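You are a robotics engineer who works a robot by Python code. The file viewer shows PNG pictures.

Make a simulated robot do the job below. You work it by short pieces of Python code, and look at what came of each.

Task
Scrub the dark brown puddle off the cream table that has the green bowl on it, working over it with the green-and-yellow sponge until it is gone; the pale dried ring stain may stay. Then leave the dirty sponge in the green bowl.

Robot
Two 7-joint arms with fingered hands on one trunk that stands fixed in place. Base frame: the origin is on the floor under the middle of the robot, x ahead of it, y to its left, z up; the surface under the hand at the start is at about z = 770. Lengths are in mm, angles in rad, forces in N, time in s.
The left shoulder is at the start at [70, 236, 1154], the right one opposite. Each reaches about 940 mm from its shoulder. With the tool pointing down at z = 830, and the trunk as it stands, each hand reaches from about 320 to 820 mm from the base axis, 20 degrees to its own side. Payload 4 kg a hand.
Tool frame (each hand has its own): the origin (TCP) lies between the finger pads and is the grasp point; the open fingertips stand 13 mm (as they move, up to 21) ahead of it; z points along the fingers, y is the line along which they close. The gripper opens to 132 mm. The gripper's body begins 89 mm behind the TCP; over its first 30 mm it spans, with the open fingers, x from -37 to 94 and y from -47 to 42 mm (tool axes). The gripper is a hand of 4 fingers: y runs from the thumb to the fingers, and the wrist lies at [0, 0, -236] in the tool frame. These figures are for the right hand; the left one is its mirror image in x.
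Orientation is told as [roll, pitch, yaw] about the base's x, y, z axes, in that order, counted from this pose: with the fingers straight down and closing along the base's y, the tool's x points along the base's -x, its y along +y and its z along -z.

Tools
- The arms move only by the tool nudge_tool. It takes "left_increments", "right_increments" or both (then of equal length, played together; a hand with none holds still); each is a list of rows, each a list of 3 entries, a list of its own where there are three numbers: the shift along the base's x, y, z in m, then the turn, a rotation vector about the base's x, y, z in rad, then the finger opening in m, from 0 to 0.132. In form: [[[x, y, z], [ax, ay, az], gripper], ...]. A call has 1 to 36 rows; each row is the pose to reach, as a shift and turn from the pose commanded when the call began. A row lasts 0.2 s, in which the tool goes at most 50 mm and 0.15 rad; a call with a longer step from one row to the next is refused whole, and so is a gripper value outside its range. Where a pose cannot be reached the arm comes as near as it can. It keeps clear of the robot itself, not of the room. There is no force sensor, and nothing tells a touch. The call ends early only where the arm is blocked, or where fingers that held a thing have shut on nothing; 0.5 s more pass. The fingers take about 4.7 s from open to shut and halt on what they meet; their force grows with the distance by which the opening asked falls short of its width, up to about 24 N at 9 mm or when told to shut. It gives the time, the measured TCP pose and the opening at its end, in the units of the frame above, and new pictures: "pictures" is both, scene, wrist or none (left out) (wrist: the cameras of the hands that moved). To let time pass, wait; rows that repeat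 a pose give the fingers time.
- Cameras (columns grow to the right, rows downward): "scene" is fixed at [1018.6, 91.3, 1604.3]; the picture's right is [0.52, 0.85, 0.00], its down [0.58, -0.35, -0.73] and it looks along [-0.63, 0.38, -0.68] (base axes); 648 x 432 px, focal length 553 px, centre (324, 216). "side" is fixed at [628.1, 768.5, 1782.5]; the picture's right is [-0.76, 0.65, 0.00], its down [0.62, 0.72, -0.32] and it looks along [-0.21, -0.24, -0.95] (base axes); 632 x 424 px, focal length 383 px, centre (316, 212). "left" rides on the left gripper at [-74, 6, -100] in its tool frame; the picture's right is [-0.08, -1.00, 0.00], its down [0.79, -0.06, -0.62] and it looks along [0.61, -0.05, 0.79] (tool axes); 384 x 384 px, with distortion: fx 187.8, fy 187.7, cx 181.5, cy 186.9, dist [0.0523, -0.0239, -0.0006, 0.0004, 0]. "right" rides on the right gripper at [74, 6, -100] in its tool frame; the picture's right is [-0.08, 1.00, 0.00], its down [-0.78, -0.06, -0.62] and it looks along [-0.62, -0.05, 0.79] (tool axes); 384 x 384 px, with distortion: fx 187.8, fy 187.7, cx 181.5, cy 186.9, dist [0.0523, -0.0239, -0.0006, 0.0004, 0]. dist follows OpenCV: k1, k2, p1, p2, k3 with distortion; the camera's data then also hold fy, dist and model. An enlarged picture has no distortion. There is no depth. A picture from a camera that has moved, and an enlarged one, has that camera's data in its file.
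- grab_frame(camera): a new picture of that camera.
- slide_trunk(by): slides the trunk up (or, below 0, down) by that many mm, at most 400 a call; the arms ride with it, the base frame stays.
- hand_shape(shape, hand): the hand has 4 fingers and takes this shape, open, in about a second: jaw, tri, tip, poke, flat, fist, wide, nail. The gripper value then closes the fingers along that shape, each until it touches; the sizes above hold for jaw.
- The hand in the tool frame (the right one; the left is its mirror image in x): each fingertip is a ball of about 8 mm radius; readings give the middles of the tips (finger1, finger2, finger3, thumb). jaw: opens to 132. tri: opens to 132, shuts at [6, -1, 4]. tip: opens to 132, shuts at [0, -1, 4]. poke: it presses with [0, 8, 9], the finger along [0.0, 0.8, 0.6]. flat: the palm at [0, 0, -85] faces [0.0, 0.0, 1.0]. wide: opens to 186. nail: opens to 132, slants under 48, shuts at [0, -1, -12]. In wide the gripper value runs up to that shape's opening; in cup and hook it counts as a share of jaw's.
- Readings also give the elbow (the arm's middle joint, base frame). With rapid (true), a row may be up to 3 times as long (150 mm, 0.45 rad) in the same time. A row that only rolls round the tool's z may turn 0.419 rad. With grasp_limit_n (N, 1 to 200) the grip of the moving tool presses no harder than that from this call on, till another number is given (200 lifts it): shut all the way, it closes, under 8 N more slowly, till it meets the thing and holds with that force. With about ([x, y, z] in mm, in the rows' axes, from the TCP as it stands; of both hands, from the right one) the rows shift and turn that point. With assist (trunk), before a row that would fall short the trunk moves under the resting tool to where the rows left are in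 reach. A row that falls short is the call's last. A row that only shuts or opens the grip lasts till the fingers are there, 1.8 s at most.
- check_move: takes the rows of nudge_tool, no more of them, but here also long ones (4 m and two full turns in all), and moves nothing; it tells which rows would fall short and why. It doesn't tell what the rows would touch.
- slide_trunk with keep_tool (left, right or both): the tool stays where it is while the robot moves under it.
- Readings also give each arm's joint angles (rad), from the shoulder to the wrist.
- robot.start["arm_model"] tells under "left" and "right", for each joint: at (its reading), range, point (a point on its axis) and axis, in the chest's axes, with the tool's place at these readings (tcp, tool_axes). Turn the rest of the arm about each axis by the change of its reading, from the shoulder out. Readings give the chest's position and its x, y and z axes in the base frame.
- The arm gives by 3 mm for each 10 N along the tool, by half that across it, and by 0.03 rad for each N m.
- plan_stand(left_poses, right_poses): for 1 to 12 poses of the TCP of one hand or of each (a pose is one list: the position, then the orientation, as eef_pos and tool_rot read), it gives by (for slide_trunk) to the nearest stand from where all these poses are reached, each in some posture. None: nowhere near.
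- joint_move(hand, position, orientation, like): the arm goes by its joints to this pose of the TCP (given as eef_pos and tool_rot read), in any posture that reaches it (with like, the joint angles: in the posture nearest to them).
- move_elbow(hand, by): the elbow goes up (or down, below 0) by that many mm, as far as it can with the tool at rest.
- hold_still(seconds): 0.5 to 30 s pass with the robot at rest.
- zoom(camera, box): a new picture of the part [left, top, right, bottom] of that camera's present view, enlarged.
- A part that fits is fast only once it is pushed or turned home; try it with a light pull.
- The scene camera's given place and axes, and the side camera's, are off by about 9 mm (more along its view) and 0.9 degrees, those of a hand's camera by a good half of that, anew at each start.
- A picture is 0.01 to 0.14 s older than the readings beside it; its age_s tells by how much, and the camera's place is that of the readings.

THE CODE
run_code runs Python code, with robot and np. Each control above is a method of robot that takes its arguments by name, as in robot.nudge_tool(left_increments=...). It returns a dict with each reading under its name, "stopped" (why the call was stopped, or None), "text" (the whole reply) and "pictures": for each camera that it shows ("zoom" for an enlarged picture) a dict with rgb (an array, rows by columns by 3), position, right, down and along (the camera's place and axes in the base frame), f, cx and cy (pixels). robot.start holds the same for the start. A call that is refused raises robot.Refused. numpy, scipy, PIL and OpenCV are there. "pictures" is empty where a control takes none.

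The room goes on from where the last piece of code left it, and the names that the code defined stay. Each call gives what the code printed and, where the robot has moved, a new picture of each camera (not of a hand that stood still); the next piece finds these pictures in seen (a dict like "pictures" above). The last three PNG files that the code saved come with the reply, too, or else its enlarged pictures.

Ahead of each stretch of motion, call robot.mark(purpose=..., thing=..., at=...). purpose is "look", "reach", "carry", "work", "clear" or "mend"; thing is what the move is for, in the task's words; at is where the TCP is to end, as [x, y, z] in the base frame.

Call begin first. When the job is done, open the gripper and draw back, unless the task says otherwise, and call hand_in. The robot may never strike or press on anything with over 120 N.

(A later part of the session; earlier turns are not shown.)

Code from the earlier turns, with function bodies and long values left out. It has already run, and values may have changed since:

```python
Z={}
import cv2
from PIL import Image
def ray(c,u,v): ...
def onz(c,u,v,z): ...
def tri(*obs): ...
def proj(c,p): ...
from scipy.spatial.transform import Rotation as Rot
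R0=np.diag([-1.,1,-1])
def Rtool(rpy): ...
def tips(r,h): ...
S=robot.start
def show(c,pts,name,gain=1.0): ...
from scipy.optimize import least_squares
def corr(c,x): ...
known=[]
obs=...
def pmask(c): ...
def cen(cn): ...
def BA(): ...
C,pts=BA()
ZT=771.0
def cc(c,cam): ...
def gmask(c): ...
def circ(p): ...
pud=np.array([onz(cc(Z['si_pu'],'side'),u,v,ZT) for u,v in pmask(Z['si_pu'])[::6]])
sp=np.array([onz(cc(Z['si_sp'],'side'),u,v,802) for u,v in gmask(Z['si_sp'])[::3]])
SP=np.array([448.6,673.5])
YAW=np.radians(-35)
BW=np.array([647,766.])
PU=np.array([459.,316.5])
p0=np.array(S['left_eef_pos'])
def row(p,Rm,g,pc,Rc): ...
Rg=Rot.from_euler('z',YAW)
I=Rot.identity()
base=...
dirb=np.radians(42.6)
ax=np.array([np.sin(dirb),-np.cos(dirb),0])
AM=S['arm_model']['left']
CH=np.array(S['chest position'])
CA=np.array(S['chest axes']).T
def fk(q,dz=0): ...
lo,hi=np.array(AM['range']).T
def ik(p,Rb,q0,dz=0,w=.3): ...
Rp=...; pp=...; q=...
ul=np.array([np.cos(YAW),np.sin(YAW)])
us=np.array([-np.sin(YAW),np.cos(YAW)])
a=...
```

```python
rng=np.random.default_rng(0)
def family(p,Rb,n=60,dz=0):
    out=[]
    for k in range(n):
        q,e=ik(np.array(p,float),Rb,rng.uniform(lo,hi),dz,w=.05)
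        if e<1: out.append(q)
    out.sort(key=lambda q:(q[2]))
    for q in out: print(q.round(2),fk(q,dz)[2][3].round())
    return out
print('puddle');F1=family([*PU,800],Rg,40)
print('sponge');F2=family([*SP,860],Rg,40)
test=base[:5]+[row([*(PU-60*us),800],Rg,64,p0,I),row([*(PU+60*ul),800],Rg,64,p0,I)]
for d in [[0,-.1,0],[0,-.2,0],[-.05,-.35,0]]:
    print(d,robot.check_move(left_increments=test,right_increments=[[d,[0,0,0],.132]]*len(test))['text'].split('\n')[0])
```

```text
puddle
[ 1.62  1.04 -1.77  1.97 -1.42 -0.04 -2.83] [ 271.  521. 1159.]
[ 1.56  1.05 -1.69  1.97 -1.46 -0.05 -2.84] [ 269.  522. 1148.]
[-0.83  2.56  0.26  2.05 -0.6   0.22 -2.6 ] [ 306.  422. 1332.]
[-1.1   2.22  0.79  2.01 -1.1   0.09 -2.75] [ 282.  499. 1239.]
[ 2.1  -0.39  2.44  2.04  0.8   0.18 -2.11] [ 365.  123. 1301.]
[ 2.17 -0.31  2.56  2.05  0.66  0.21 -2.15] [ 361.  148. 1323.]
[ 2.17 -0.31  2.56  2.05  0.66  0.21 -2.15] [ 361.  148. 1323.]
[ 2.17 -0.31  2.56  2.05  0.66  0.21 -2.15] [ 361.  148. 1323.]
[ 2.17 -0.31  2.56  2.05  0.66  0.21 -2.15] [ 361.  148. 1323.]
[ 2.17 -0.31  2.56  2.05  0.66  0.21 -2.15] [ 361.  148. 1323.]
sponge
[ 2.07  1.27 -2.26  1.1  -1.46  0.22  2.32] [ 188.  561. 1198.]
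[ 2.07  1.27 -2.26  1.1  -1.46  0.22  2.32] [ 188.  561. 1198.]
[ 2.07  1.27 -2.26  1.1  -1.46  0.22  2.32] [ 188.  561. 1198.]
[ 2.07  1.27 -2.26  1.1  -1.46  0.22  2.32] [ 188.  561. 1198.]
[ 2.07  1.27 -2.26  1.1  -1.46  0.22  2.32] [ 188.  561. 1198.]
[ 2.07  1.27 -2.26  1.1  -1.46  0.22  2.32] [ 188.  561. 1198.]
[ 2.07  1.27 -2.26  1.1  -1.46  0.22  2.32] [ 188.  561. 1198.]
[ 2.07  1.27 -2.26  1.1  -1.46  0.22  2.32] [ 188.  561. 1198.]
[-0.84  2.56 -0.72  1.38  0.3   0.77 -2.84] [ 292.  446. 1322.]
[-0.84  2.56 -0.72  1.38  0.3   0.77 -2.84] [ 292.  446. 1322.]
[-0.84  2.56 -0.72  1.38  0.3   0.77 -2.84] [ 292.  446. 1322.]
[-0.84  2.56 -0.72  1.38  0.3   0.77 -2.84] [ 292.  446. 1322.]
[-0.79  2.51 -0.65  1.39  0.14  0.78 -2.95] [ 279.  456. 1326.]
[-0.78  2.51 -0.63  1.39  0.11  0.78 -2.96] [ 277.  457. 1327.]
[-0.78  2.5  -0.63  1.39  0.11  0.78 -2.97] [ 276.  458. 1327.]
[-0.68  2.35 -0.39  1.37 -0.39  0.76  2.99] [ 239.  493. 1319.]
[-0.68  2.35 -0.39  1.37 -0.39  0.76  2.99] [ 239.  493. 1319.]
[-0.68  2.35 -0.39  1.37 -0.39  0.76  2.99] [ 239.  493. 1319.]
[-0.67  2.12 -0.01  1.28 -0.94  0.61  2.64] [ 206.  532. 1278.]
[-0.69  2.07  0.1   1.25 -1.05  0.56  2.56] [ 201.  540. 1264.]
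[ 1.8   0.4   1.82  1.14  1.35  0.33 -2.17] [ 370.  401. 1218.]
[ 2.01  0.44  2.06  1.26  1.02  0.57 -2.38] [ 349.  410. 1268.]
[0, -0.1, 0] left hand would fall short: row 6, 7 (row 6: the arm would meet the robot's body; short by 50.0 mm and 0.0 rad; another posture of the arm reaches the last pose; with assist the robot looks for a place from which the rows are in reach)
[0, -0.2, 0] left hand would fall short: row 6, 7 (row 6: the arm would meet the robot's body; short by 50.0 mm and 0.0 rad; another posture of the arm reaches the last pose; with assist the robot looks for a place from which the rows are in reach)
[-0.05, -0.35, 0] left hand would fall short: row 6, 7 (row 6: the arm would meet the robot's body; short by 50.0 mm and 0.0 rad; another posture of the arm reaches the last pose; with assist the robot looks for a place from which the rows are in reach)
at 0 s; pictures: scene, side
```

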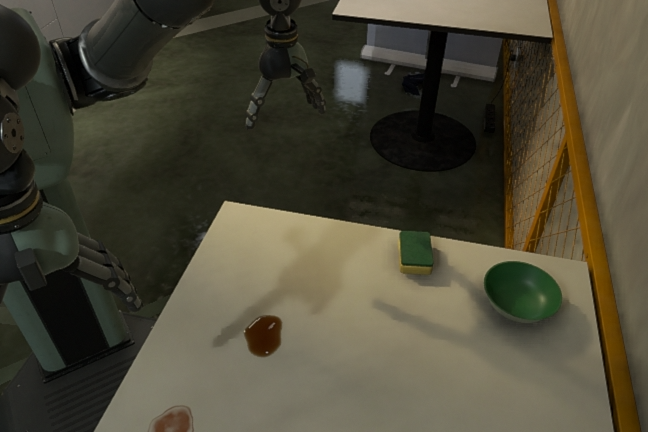

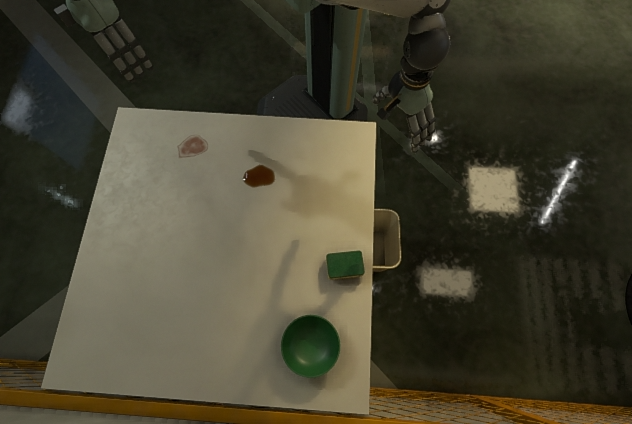

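```python
for dz in [0,60,100,150,200,250]:
    out=[]
    for a,b in [(0,-60),(60,0),(30,-50)]:
        t=robot.check_move(left_increments=base[:2]+[row([*PU,840-dz],Rg,64,p0,I),row([*PU,800-dz],Rg,64,p0,I),row([*(PU+a*ul+b*us),800-dz],Rg,64,p0,I)])['text'].split('\n')[0]
        out.append(t[27:110] if 'short' in t else 'ok')
    print(dz,out)
    for a,b in [(0,0),(0,-60)]:
        q,e=ik(np.array([*(PU+a*ul+b*us),800]),Rg,np.array([2.1,-.3,2.55,2,.66,.2,-2.15]),dz);print('   ',q.round(2),round(e,1),fk(q,dz)[2][3].round())
```

```text
0 [" row 5 (row 5: the arm would meet the robot's body; short by 51.0 mm and 0.0 rad; a", " row 5 (row 5: the arm would meet the robot's body; short by 37.0 mm and 0.0 rad; a", " row 5 (row 5: the arm would meet the robot's body; short by 49.0 mm and 0.0 rad; a"]
    [ 2.16 -0.32  2.54  2.05  0.68  0.21 -2.15] 0.0 [ 362.  144. 1321.]
    [ 2.19 -0.39  2.56  2.16  0.75  0.14 -2.14] 20.6 [ 352.  120. 1322.]
60 [" row 5 (row 5: the arm would meet the robot's body; short by 38.0 mm and 0.0 rad; a", 'ok', " row 5 (row 5: the arm would meet the robot's body; short by 38.0 mm and 0.0 rad; a"]
    [ 2.   -0.3   2.56  1.97  0.65  0.1  -2.12] 0.0 [ 386.  150. 1332.]
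    [ 2.01 -0.39  2.56  2.08  0.73  0.02 -2.1 ] 18.8 [ 377.  120. 1329.]
100 [" row 5 (row 5: the arm would meet the robot's body; short by 27.0 mm and 0.0 rad; a", 'ok', " row 5 (row 5: the arm would meet the robot's body; short by 27.0 mm and 0.0 rad; a"]
    [ 1.89 -0.29  2.56  1.9   0.64  0.05 -2.08] 0.0 [ 398.  153. 1337.]
    [ 1.89 -0.39  2.56  2.01  0.72 -0.04 -2.06] 16.9 [ 388.  120. 1333.]
150 [' row 5 (row 5: joint 2, 3 at its end (1 is at the shoulder); short by 15.0 mm and 0', 'ok', ' row 5 (row 5: joint 2, 3 at its end (1 is at the shoulder); short by 14.0 mm and 0']
    [ 1.76 -0.28  2.56  1.8   0.63 -0.01 -2.04] 0.0 [ 407.  158. 1342.]
    [ 1.75 -0.39  2.56  1.91  0.68 -0.1  -1.99] 13.3 [ 396.  120. 1338.]
200 [' row 5 (row 5: joint 2, 3 at its end (1 is at the shoulder); short by 6.0 mm and 0.', 'ok', ' row 5 (row 5: joint 2, 3 at its end (1 is at the shoulder); short by 5.0 mm and 0.']
    [ 1.63 -0.26  2.56  1.68  0.6  -0.04 -1.99] 0.0 [ 410.  165. 1347.]
    [ 1.62 -0.39  2.56  1.8   0.63 -0.14 -1.92] 7.9 [ 398.  120. 1345.]
250 ['ok', 'ok', 'ok']
    [ 1.49 -0.23  2.56  1.54  0.57 -0.05 -1.94] 0.0 [ 408.  174. 1352.]
    [ 1.49 -0.39  2.56  1.67  0.56 -0.16 -1.85] 0.1 [ 394.  120. 1353.]
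at 0 s; pictures: scene, side
```

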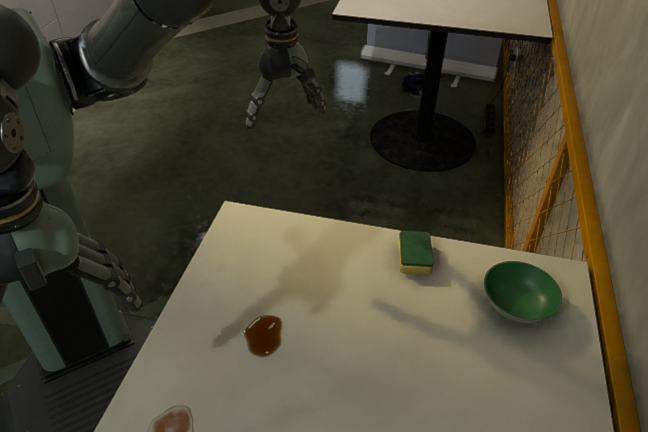

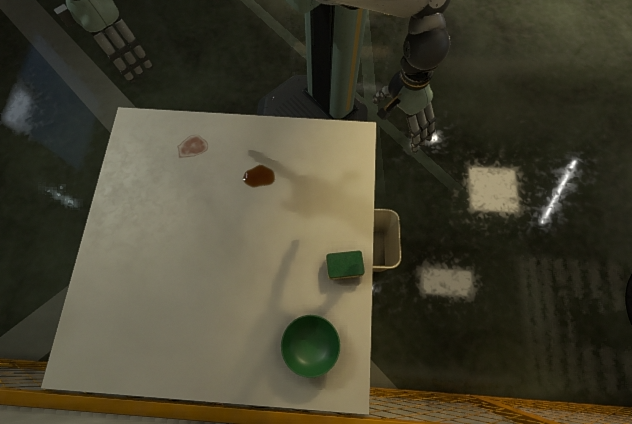

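```python
cmd={'p':p0.copy(),'R':Rot.identity(),'g':132.}
def rows_of(poses): return [row(p,Rm,g,cmd['p'],cmd['R']) for p,Rm,g in poses]
def go(poses,**kw):
    r=robot.nudge_tool(left_increments=rows_of(poses),**kw)
    cmd['p'],cmd['R'],cmd['g']=np.array(poses[-1][0],float),poses[-1][1],poses[-1][2]
    rep(r);return r
def rep(r):
    print('stopped',r['stopped'],'cmd',cmd['p'])
    print('\n'.join(l for l in r['text'].split('\n') if not l.startswith('right')))
def bez(ctrl,t):
    c=np.array(ctrl,float)
    while len(c)>1:c=c[:-1]*(1-t)+c[1:]*t
    return c[0]
def path(ctrl,R1,g1,n,start=None):
    p,Ra,g=start or (cmd['p'],cmd['R'],cmd['g'])
    ts=np.linspace(0,1,201);B=np.array([bez([p]+list(ctrl),t) for t in ts]);s=np.r_[0,np.cumsum(np.linalg.norm(np.diff(B,axis=0),axis=1))+1e-9]
    rv=(R1*Ra.inv()).as_rotvec();out=[]
    for k in range(1,n+1):
        t=k/n;e=.35*t+.65*(3*t*t-2*t**3)
        out.append((bez([p]+list(ctrl),np.interp(e*s[-1],s,ts)),Rot.from_rotvec(rv*e)*Ra,g+(g1-g)*min(1,t*1.25)))
    return out
robot.mark(purpose='reach',thing='green-and-yellow sponge',at=[448.6,673.5,802])
r=go(path([[400,650,990],[*SP,860]],Rg,90,11))
```

```text
stopped None cmd [448.6 673.5 860. ]
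clock: 3.4
left_eef_pos: [447.3, 672.5, 863.4]
left_tool_rot: [-0.001, 0.002, -0.607]
left_width: 89.5
left_shape: jaw
left_fingertips: [[-22.9, 52.8, 5.3], [0.5, 53.6, 5.5], [23.1, 53.0, 4.8], [1.3, -53.6, 3.9]]
left_joint angles: [1.96, 0.41, 1.965, 1.262, 1.134, 0.499, -2.32]
left_elbow: [358.4, 404.2, 1261.1]
left joints allow a turn about the tool's z of: [0.873, -5.934]
trunk travel left (down, up): [-633.0, 307.0]
chest position: [4.1, 3.6, 1154.4]
chest axes: [[1.0, 0.0, -0.0036], [0.0, 1.0, -0.0022], [0.0036, 0.0022, 1.0]]
at 3 s; pictures: scene, left, side
```

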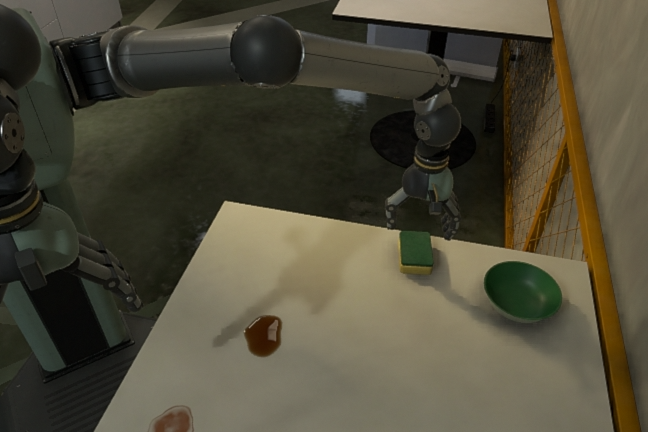

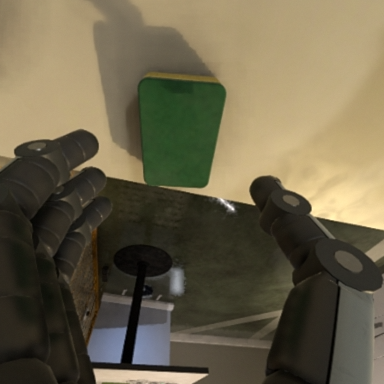

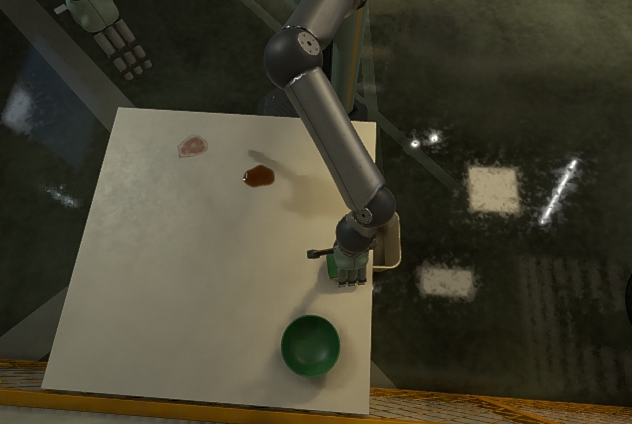

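```python
a=robot.zoom(camera='left',box=[110,55,255,200]);print(a['text'][:300]);Z['L_sp']=a['pictures']['zoom']
cl=cc(Z['L_sp'],'left')
show(cl,[pts[k] for k in('s1','s2','s3','s4')],'t1.png',1.3)
for z in (800,803):
    sp=np.array([onz(cl,u,v,z) for u,v in gmask(cl)[::2]]);print(cv2.minAreaRect(sp[:,:2].astype(np.float32)))
Z['sc_L2']=robot.zoom(camera='scene',box=[350,185,494,281])['pictures']['zoom']
show(cc(Z['sc_L2'],'scene'),tips(r,'left'),'t2.png',1.6)
print(fk(r['left_joint angles'])[0], fk(S['left_joint angles'])[0])
```

```text
2.67 times; it has an f, cx and cy of its own
((451.3456726074219, 675.3370361328125), (68.07337188720703, 100.5901107788086), 55.48576736450195)
((452.5234680175781, 674.5765991210938), (66.8045654296875, 98.71513366699219), 55.48581314086914)
[443.186 672.393 867.445] [ 163.848  526.94  1018.245]
at 3 s; pictures: t1.png, t2.png
```

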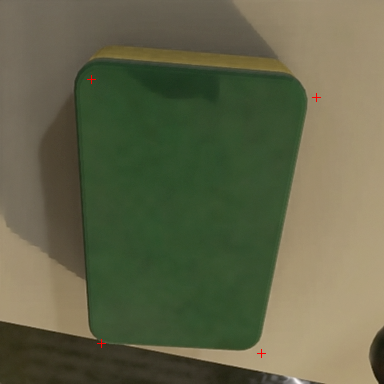

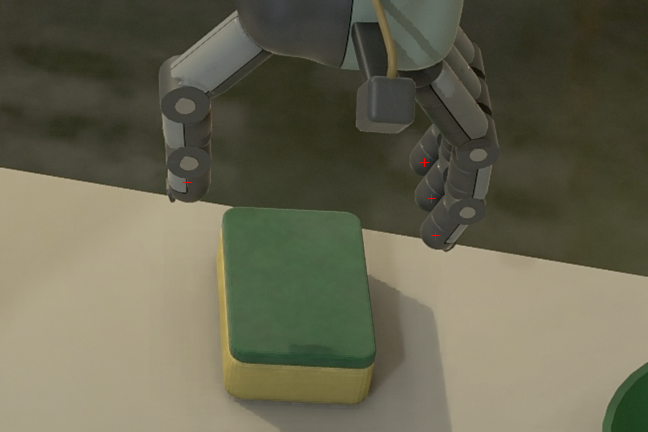

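```python
print(Z['L_sp']['position'],seen['left']['position'])
Z['L_f']=robot.zoom(camera='left',box=[40,115,150,235])['pictures']['zoom']
Z['L_t']=robot.zoom(camera='left',box=[225,150,325,250])['pictures']['zoom']
T=tips(r,'left')
ims=[]
for n in('L_f','L_t'):
    c=Z[n];im=show(c,T,'t.png',1.8);im=cv2.resize(im,None,fx=2,fy=2)
    for p in T:
        u=proj(c,p);d=(p-c['position'])@c['along'];cv2.circle(im,(int(2*u[0]),int(2*u[1])),int(2*8*c['f']/d),(255,0,0),1);print(n,u,d)
    ims.append(im)
Image.fromarray(np.hstack(ims)).save('t.png')
```

```text
[512.4 633.7 962.5] [512.4 633.7 962.5]
L_f [188.866  88.231] 112.37382160967297
L_f [208.041 191.061] 126.88232429359272
L_f [227.599 273.2  ] 140.25554355496348
L_f [708.989 230.45 ] 131.09826001472757
L_t [-493.986  -27.523] 112.37382160967297
L_t [-470.987   95.815] 126.88232429359272
L_t [-447.527  194.335] 140.25554355496348
L_t [129.87  143.059] 131.09826001472757
at 3 s; pictures: t.png
```

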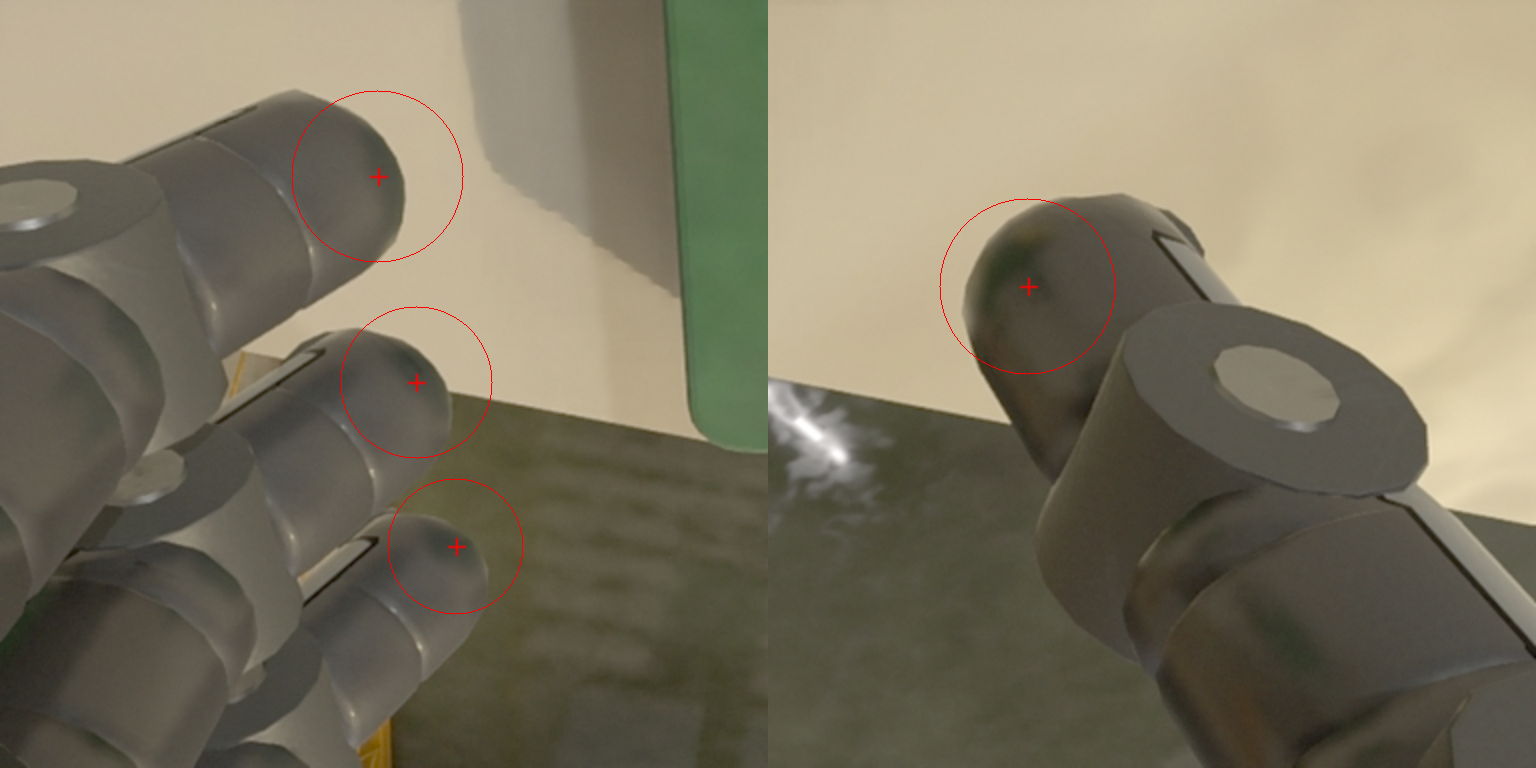

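```python
for c,p,u in zip([Z['L_f']]*3+[Z['L_t']],T,[(157.5,92.5),(186,204),(208.5,292),(145,146.5)]): known.append(('left',c,p,u));known.append(('left',c,p,u))
for p,u in zip(T,[(437,234),(431,196),(426,160),(189,183)]): known.append(('scene',Z['sc_L2'],p,u))
for k,u in [('s1',(260,351)),('s2',(89,343)),('s3',(73,57)),('s4',(311,75))]: obs[k][1].append(('left',Z['L_sp'],u))
C,pts=BA()
cl=cc(Z['L_sp'],'left');zt=pts['s1'][2]
for c in (cl,cc(Z['si_sp'],'side')):
    sp=np.array([onz(c,u,v,zt-1) for u,v in gmask(c)[::2]]);print(cv2.minAreaRect(sp[:,:2].astype(np.float32)))
```

```text
cost 18.951877233054088 max 2.0497852631780327 sd z [1.274 1.234]
scene [-0.09  -2.797 -6.86   0.007  0.01  -0.005]
side [ 1.092 -0.302 -7.538  0.005 -0.003  0.006]
left [ 1.212 -1.416  9.019  0.008 -0.003  0.001]
right [-0.038 -1.432  4.306  0.002 -0.     0.001]
c1 [ 79.4 409.9 771.2] [1.1 0.8]
c2 [643.9 974.  771.2] [0.9 1.3]
c3 [ 643.7 -154.7  771.2] [1.3 1.3]
c4 [1208.1  409.5  771.2] [1.5 1.4]
r1 [581.4  79.8 771.2] [1.  1.1]
r2 [598.4 113.5 771.2] [0.9 1. ]
s1 [391.9 673.  803.5] [1.  0.8]
s2 [428.4 726.2 803.5] [0.9 0.9]
s3 [505.7 672.1 803.5] [0.7 0.9]
s4 [469.6 619.4 803.5] [0.8 0.8]
pu [459.2 317.1 771.2] [0.7 0.7]
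((449.1181640625, 672.8726806640625), (64.24737548828125, 94.53704833984375), 55.40214920043945)
((449.0513000488281, 673.2146606445312), (64.1596450805664, 93.89305114746094), 54.96553421020508)
at 3 s; pictures: none, as the robot has not moved
```

```python
Rg=Rot.from_euler('z',np.radians(-35))
G=np.array([450,673.7,791.5])
robot.mark(purpose='reach',thing='green-and-yellow sponge',at=[449,673,794])
ps=path([G],Rg,82,5)+[(G,Rg,50)]
r=go(ps,grasp_limit_n=20)
Z['g1']=robot.zoom(camera='scene',box=[360,205,474,281])['pictures']['zoom']
show(cc(Z['g1'],'scene'),tips(r,'left'),'t2.png',1.6);print(tips(r,'left'))
```

```text
stopped None cmd [450.  673.7 791.5]
clock: 6.7
left_eef_pos: [448.4, 671.3, 790.5]
left_tool_rot: [-0.001, 0.002, -0.605]
left_width: 42.4
left_shape: jaw
left_fingertips: [[-22.5, 27.9, 5.2], [-0.3, 27.9, 4.7], [23.0, 28.4, 5.0], [-0.3, -31.0, 3.2]]
left_joint angles: [1.81, 0.445, 2.058, 1.206, 1.079, 0.403, -2.306]
left_elbow: [366.6, 408.9, 1212.8]
left joints allow a turn about the tool's z of: [0.873, -5.76]
trunk travel left (down, up): [-633.0, 307.0]
chest position: [4.2, 3.8, 1154.4]
chest axes: [[1.0, 0.0, -0.0037], [0.0, 1.0, -0.0024], [0.0037, 0.0024, 1.0]]
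[[482.763 681.452 785.227]
 [464.505 694.079 785.772]
 [445.624 707.742 785.518]
 [431.008 645.633 787.33 ]]
at 7 s; pictures: scene, left, side, t2.png
```

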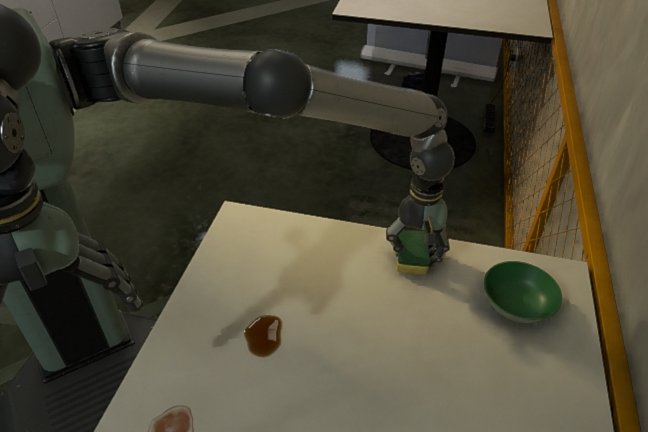

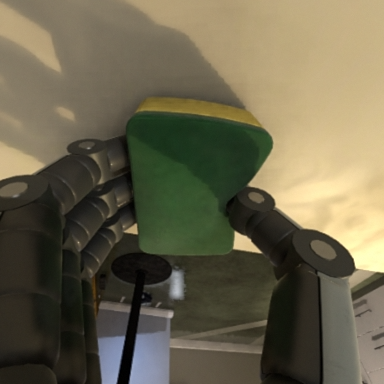

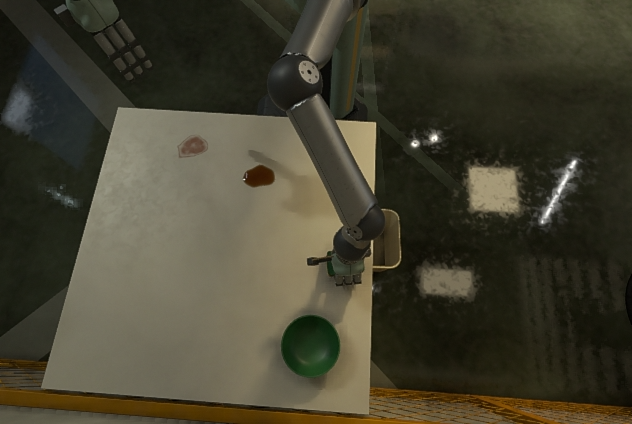

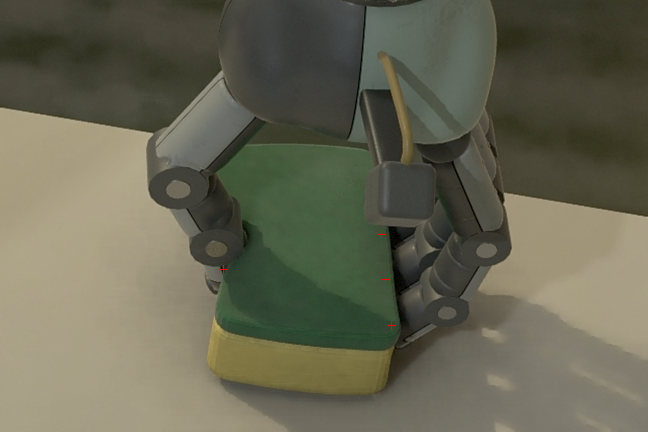

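```python
Z['g1L']=robot.zoom(camera='left',box=[90,75,290,275])['pictures']['zoom']
im=show(Z['g1L'],[],'t1.png',1.4);Image.fromarray(cv2.resize(im,None,fx=2,fy=2,interpolation=cv2.INTER_CUBIC)).save('t1.png')
Z['g1s']=robot.zoom(camera='side',box=[300,235,400,302])['pictures']['zoom'];show(Z['g1s'],[],'t2.png',1.6)
Z['g1c']=robot.zoom(camera='scene',box=[375,228,459,284])['pictures']['zoom'];show(Z['g1c'],[],'t3.png',1.6)
```

```text
at 7 s; pictures: t1.png, t2.png, t3.png
```

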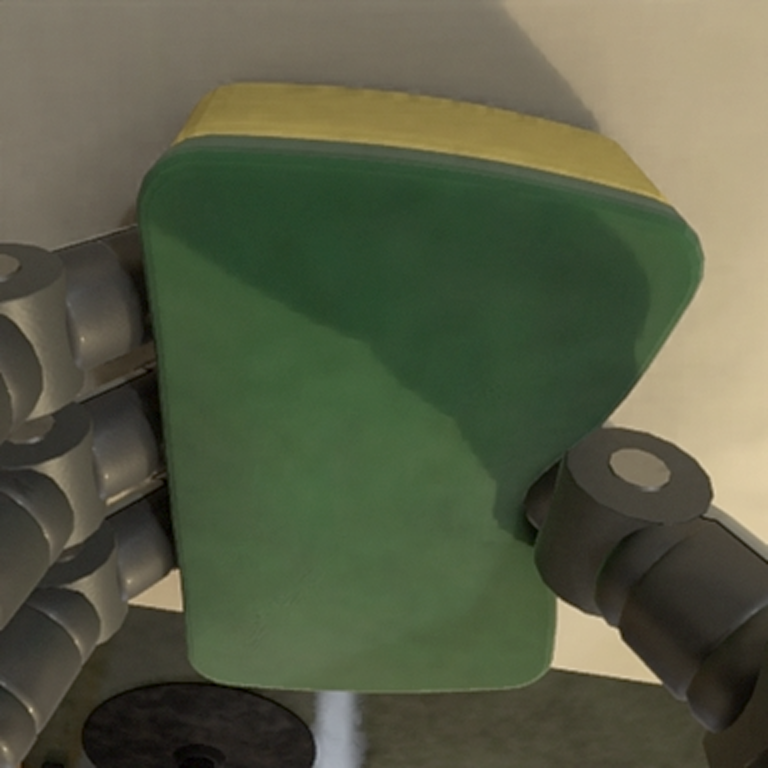

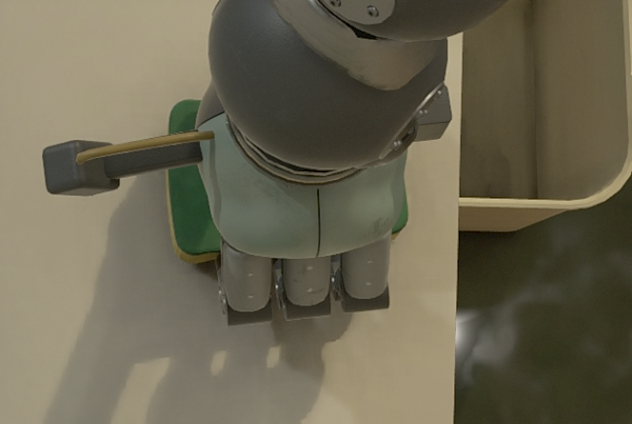

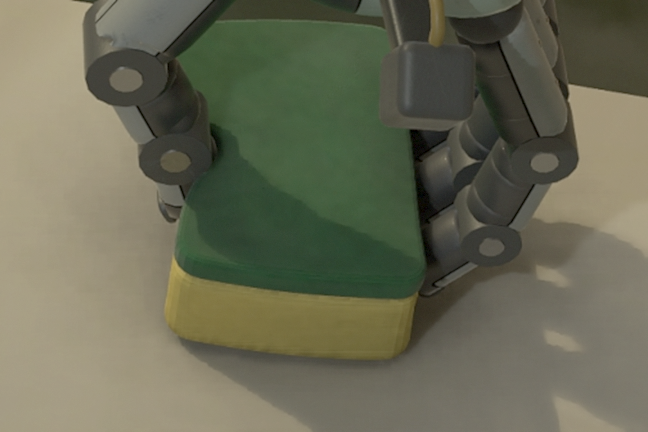

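```python
a,b=cc(Z['g1L'],'left'),cc(Z['g1c'],'scene')
for n,u,v in [('bot f',(222,82),(402,360)),('bot t',(615,135),(173,339)),('top f',(160,160),(421,282)),('top t',(692,232),(179,262)),('back t',(547,680),(205,24))]:
    print(n,tri((a,u[0]/2,u[1]/2),(b,*v)))
robot.mark(purpose='carry',thing='green-and-yellow sponge',at=[459,317,810])
r=robot.slide_trunk(by=200);cmd['p']=cmd['p']+[0,0,200];rep(r)
```

```text
bot f (array([499.7, 664.1, 773.8]), [0.9, 0.9])
bot t (array([463.6, 618.6, 772.7]), [0.9, 0.9])
top f (array([499.3, 666.9, 801.8]), [0.1, 0.1])
top t (array([460.6, 618.7, 800.2]), [0.2, 0.2])
back t (array([410.4, 661.7, 820. ]), [2.6, 2.6])
stopped None cmd [450.  673.7 991.5]
clock: 9.8
left_eef_pos: [447.9, 673.4, 989.3]
left_tool_rot: [-0.003, 0.002, -0.605]
left_width: 46.9
left_shape: jaw
left_fingertips: [[-22.6, 29.7, 5.5], [-0.2, 30.0, 6.0], [23.0, 30.1, 5.9], [-0.4, -36.4, 3.9]]
left_joint angles: [1.82, 0.447, 2.072, 1.216, 1.059, 0.412, -2.321]
left_elbow: [364.0, 410.0, 1415.3]
trunk travel left (down, up): [-833.0, 107.0]
chest position: [5.5, 4.2, 1354.8]
chest axes: [[1.0, 0.0, -0.0039], [0.0, 1.0, -0.0026], [0.0039, 0.0026, 1.0]]
at 10 s; pictures: scene, right, left, side
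```

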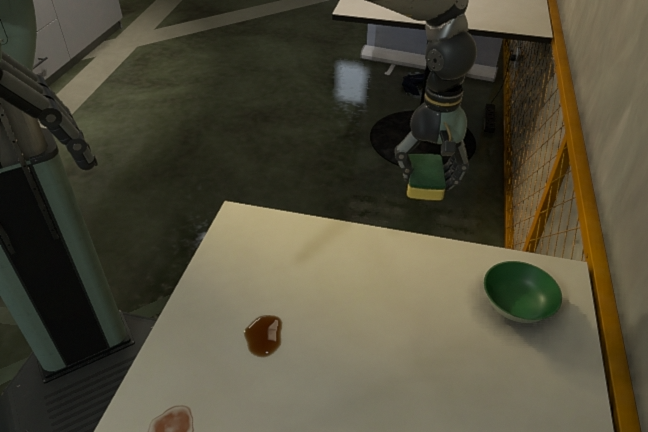

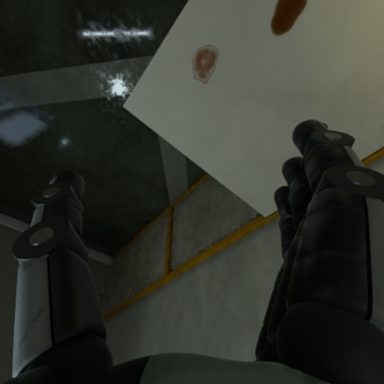

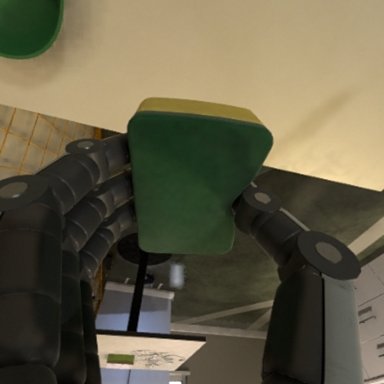

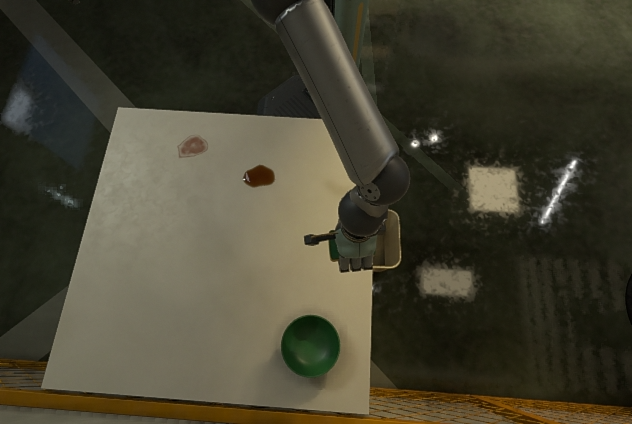

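```python
PU=np.array([458.3,314.5])
def W(a,b,z): return np.array([*(PU+a*ul+b*us),z])
A=W(0,74,793)
ps=path([[480,520,960],A+[0,0,80],A],Rg,50,13)
chk=ps+[(W(a,b,788),Rg,50) for a,b in[(0,-40),(12,-40),(12,50),(-12,-40)]]
t=robot.check_move(left_increments=rows_of(chk))['text'];print(t)
if 'every row' in t:
    robot.mark(purpose='carry',thing='green-and-yellow sponge',at=list(A))
    r=go(ps)
    Z['w0']=robot.zoom(camera='scene',box=[225,280,375,380])['pictures']['zoom'];show(Z['w0'],[],'t3.png',1.6)
```

```text
every row is in reach
left fingertips at the last pose, as now bent (base frame): [[461.0, 298.0, 782.0], [442.0, 312.0, 782.0], [423.0, 325.0, 782.0], [404.0, 258.0, 784.0]]
stopped None cmd [500.745 375.117 793.   ]
clock: 12.8
left_eef_pos: [501.3, 373.1, 792.6]
left_tool_rot: [-0.003, 0.004, -0.605]
left_width: 46.9
left_shape: jaw
left_fingertips: [[-22.6, 29.7, 5.5], [-0.2, 30.0, 6.0], [23.0, 30.1, 5.9], [-0.4, -36.4, 3.9]]
left_joint angles: [1.508, -0.188, 2.36, 1.468, 0.766, 0.012, -1.915]
left_elbow: [412.0, 194.7, 1308.9]
left joints allow a turn about the tool's z of: [1.396, -5.061]
trunk travel left (down, up): [-833.0, 107.0]
chest position: [5.3, 1.9, 1354.1]
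chest axes: [[1.0, 0.0, -0.0041], [0.0, 1.0, -0.0014], [0.0041, 0.0014, 1.0]]
at 13 s; pictures: scene, left, side, t3.png
```

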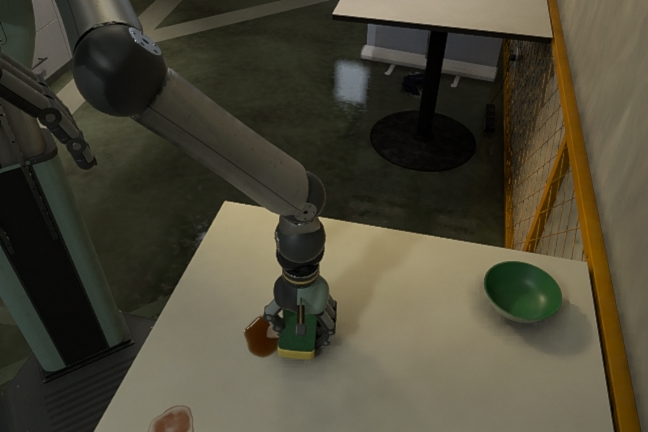

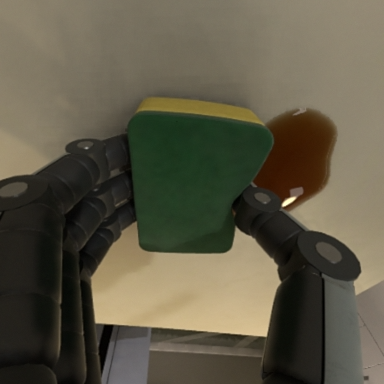

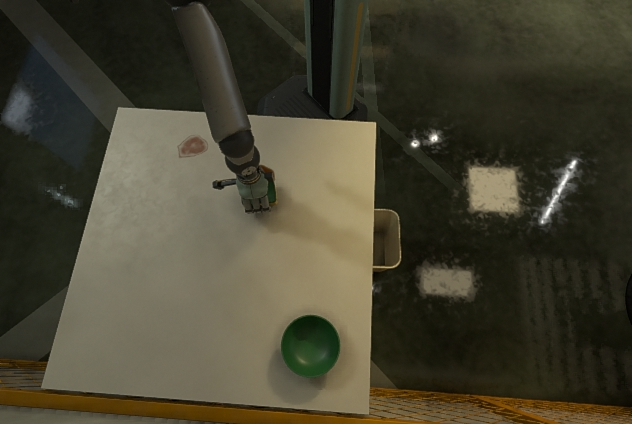

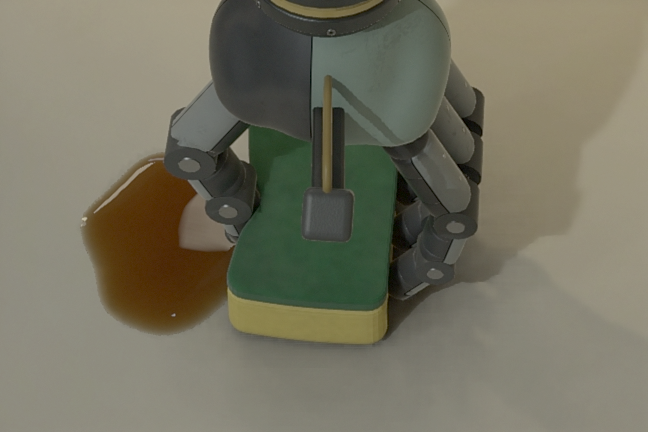

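```python
def strokes(way,z,step=21):
    out=[];p=cmd['p'].copy();p[2]=z
    for a,b in way:
        q=W(a,b,z);n=max(2,int(np.ceil(np.linalg.norm(q-p)/step)))
        for k in range(1,n+1):
            t=k/n;e=.4*t+.6*(1-np.cos(np.pi*t))/2;out.append((p+(q-p)*e,Rg,cmd['g']))
        p=q
    return out
ZS=787.5
ps=[(W(0,72,ZS),Rg,50)]+strokes([(0,-38),(8,48),(8,-38),(-8,48),(-8,-38),(0,82)],ZS)
print(len(ps))
robot.mark(purpose='work',thing='dark brown puddle',at=list(ps[-1][0]))
r=go(ps)
Z['w1']=robot.zoom(camera='scene',box=[205,280,355,380])['pictures']['zoom'];show(Z['w1'],[],'t3.png',1.6)
```

```text
33
stopped None cmd [505.333 381.67  787.5  ]
clock: 19.9
left_eef_pos: [503.5, 379.6, 789.4]
left_tool_rot: [-0.003, 0.004, -0.605]
left_width: 46.5
left_shape: jaw
left_fingertips: [[-22.9, 28.8, 6.2], [-0.2, 30.0, 6.0], [23.3, 28.9, 5.6], [-0.4, -36.4, 3.9]]
left_joint angles: [1.482, -0.183, 2.325, 1.435, 0.796, 0.007, -1.895]
left_elbow: [415.6, 195.1, 1301.0]
left joints allow a turn about the tool's z of: [1.396, -5.061]
trunk travel left (down, up): [-833.0, 107.0]
chest position: [5.4, 1.2, 1353.7]
chest axes: [[1.0, 0.0, -0.0039], [0.0, 1.0, -0.0012], [0.0039, 0.0012, 1.0]]
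at 20 s; pictures: scene, left, side, t3.png
```

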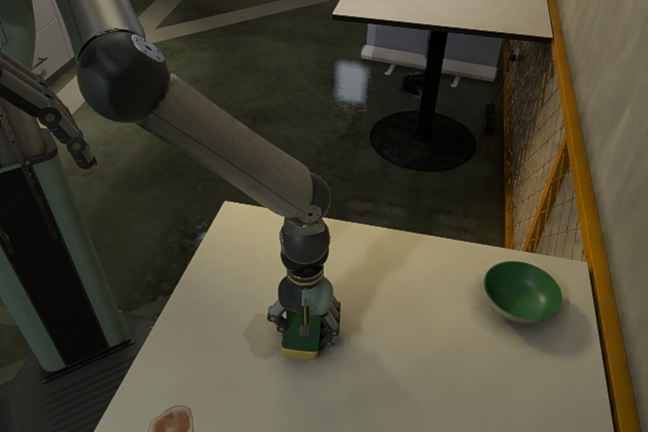

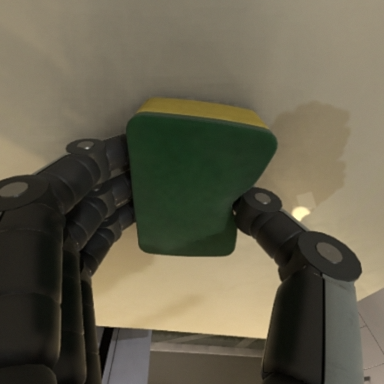

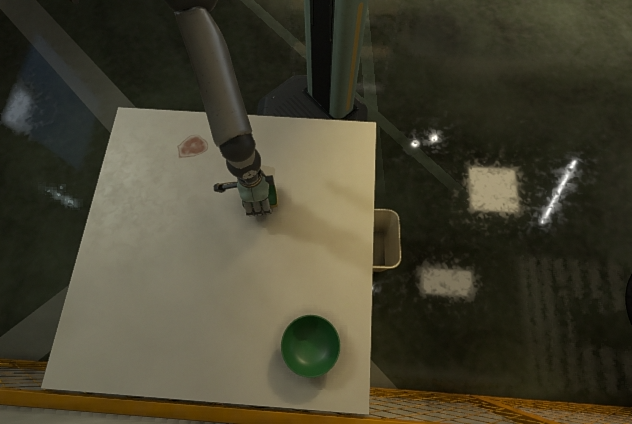

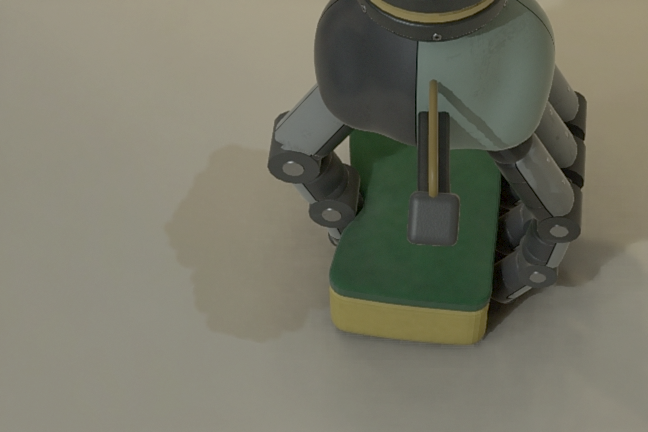

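```python
def rect(c,cam,half=110,s=3):
    c=cc(c,cam);g=np.arange(-half,half,1/s);Bm,Am=np.meshgrid(g,g)
    Pw=np.dstack([PU[0]+Am*ul[0]+Bm*us[0],PU[1]+Am*ul[1]+Bm*us[1],np.full_like(Am,ZT)])-c['position']
    d=Pw@c['along'];u=c['cx']+c['f']*(Pw@c['right'])/d;v=c['cy']+c['f']*(Pw@c['down'])/d
    return cv2.remap(c['rgb'],u.astype(np.float32),v.astype(np.float32),cv2.INTER_LINEAR)
def film(c):
    a=c['rgb'].astype(float);i=a[215:255,185:215].mean((0,1));o=a[215:255,120:150].mean((0,1));i2=a[300:325,225:265].mean((0,1));o2=a[352:375,225:265].mean((0,1));return i/o,i2/o2
print(film(Z['w1']))
ZS=786.0
ps=strokes([(0,-40),(8,46),(8,-40),(-8,46),(-8,-40),(0,82)],ZS)
robot.mark(purpose='work',thing='dark brown puddle',at=list(ps[-1][0]))
r=go(ps)
Z['w2']=robot.zoom(camera='scene',box=[205,280,355,380])['pictures']['zoom'];show(Z['w2'],[],'t3.png',1.6)
print(film(Z['w2']))
Image.fromarray(np.clip((np.hstack([rect(Z[k],'scene',s=2) for k in('w0','w1','w2')]).astype(float)-40)*2.6,0,255).astype(np.uint8)).save('t2.png')
```

```text
(array([0.938, 0.904, 0.837]), array([0.924, 0.893, 0.832]))
stopped None cmd [505.333 381.67  786.   ]
clock: 26.7
left_eef_pos: [503.7, 379.4, 787.4]
left_tool_rot: [-0.003, 0.004, -0.607]
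left_width: 46.5
left_shape: jaw
left_fingertips: [[-22.9, 28.8, 6.2], [-0.2, 30.0, 6.0], [23.3, 28.9, 5.6], [-0.4, -36.4, 3.9]]
left_joint angles: [1.478, -0.176, 2.332, 1.426, 0.789, 0.012, -1.897]
left_elbow: [412.1, 195.8, 1303.1]
left joints allow a turn about the tool's z of: [1.396, -5.061]
trunk travel left (down, up): [-833.0, 107.0]
chest position: [5.2, 1.2, 1354.2]
chest axes: [[1.0, 0.0, -0.0037], [0.0, 1.0, -0.0012], [0.0037, 0.0012, 1.0]]
(array([0.967, 0.942, 0.896]), array([0.952, 0.929, 0.889]))
at 27 s; pictures: scene, side, t3.png, t2.png
```

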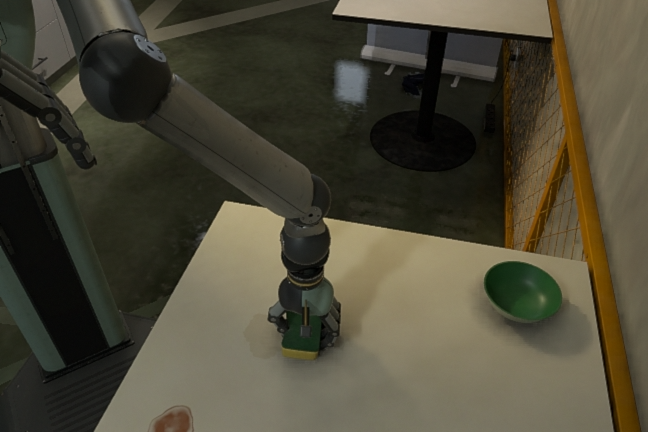

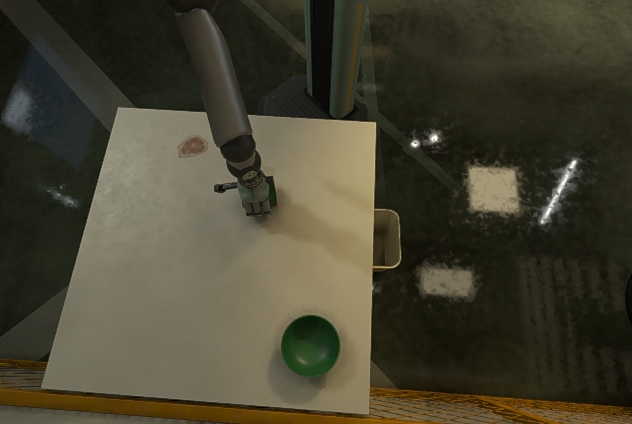

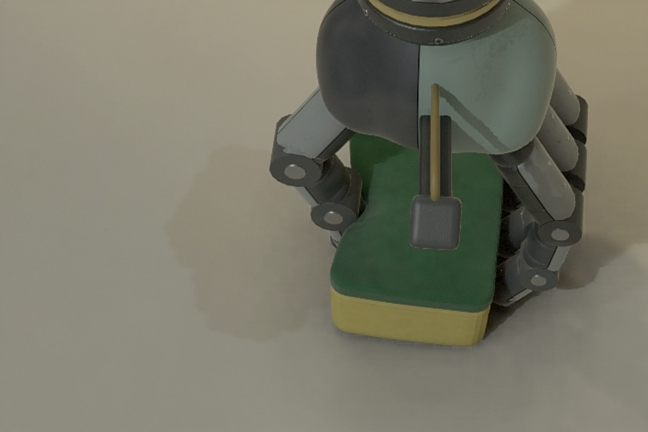

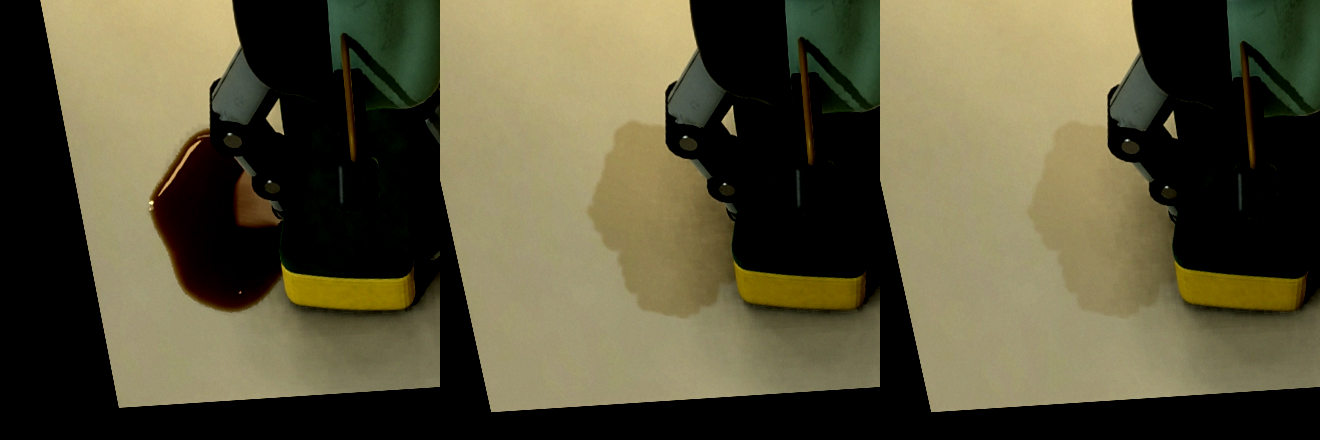

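```python
ZS=785.5
ps=strokes([(0,-42),(10,50),(10,-40),(-10,50),(-10,-42),(10,50),(10,-40),(-10,50),(-10,-42),(0,82)],ZS,step=32)
print(len(ps))
robot.mark(purpose='work',thing='dark brown puddle',at=list(ps[-1][0]))
r=go(ps)
Z['w3']=robot.zoom(camera='scene',box=[205,280,355,380])['pictures']['zoom'];show(Z['w3'],[],'t3.png',1.6)
print(film(Z['w3']))
def strip(ks): Image.fromarray(np.clip((np.hstack([rect(Z[k],'scene',s=2) for k in ks]).astype(float)-40)*2.6,0,255).astype(np.uint8)).save('t2.png')
strip(('w1','w2','w3'))
Image.fromarray(robot.grab_frame(camera='left')['pictures']['left']['rgb']).save('t1.png')
```

```text
32
stopped None cmd [505.333 381.67  785.5  ]
clock: 33.6
left_eef_pos: [505.1, 380.3, 786.5]
left_tool_rot: [-0.005, 0.003, -0.608]
left_width: 46.5
left_shape: jaw
left_fingertips: [[-23.5, 28.9, 6.0], [-0.2, 30.0, 6.0], [23.3, 28.9, 5.6], [-0.4, -36.4, 3.9]]
left_joint angles: [1.473, -0.173, 2.328, 1.415, 0.791, 0.014, -1.894]
left_elbow: [413.0, 199.4, 1299.8]
left joints allow a turn about the tool's z of: [1.571, -5.061]
trunk travel left (down, up): [-833.0, 107.0]
chest position: [5.4, 2.5, 1353.4]
chest axes: [[1.0, -0.0001, -0.0036], [0.0001, 1.0, -0.001], [0.0036, 0.001, 1.0]]
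(array([0.989, 0.976, 0.947]), array([0.974, 0.963, 0.94 ]))
at 34 s; pictures: scene, side, t3.png, t2.png, t1.png
```

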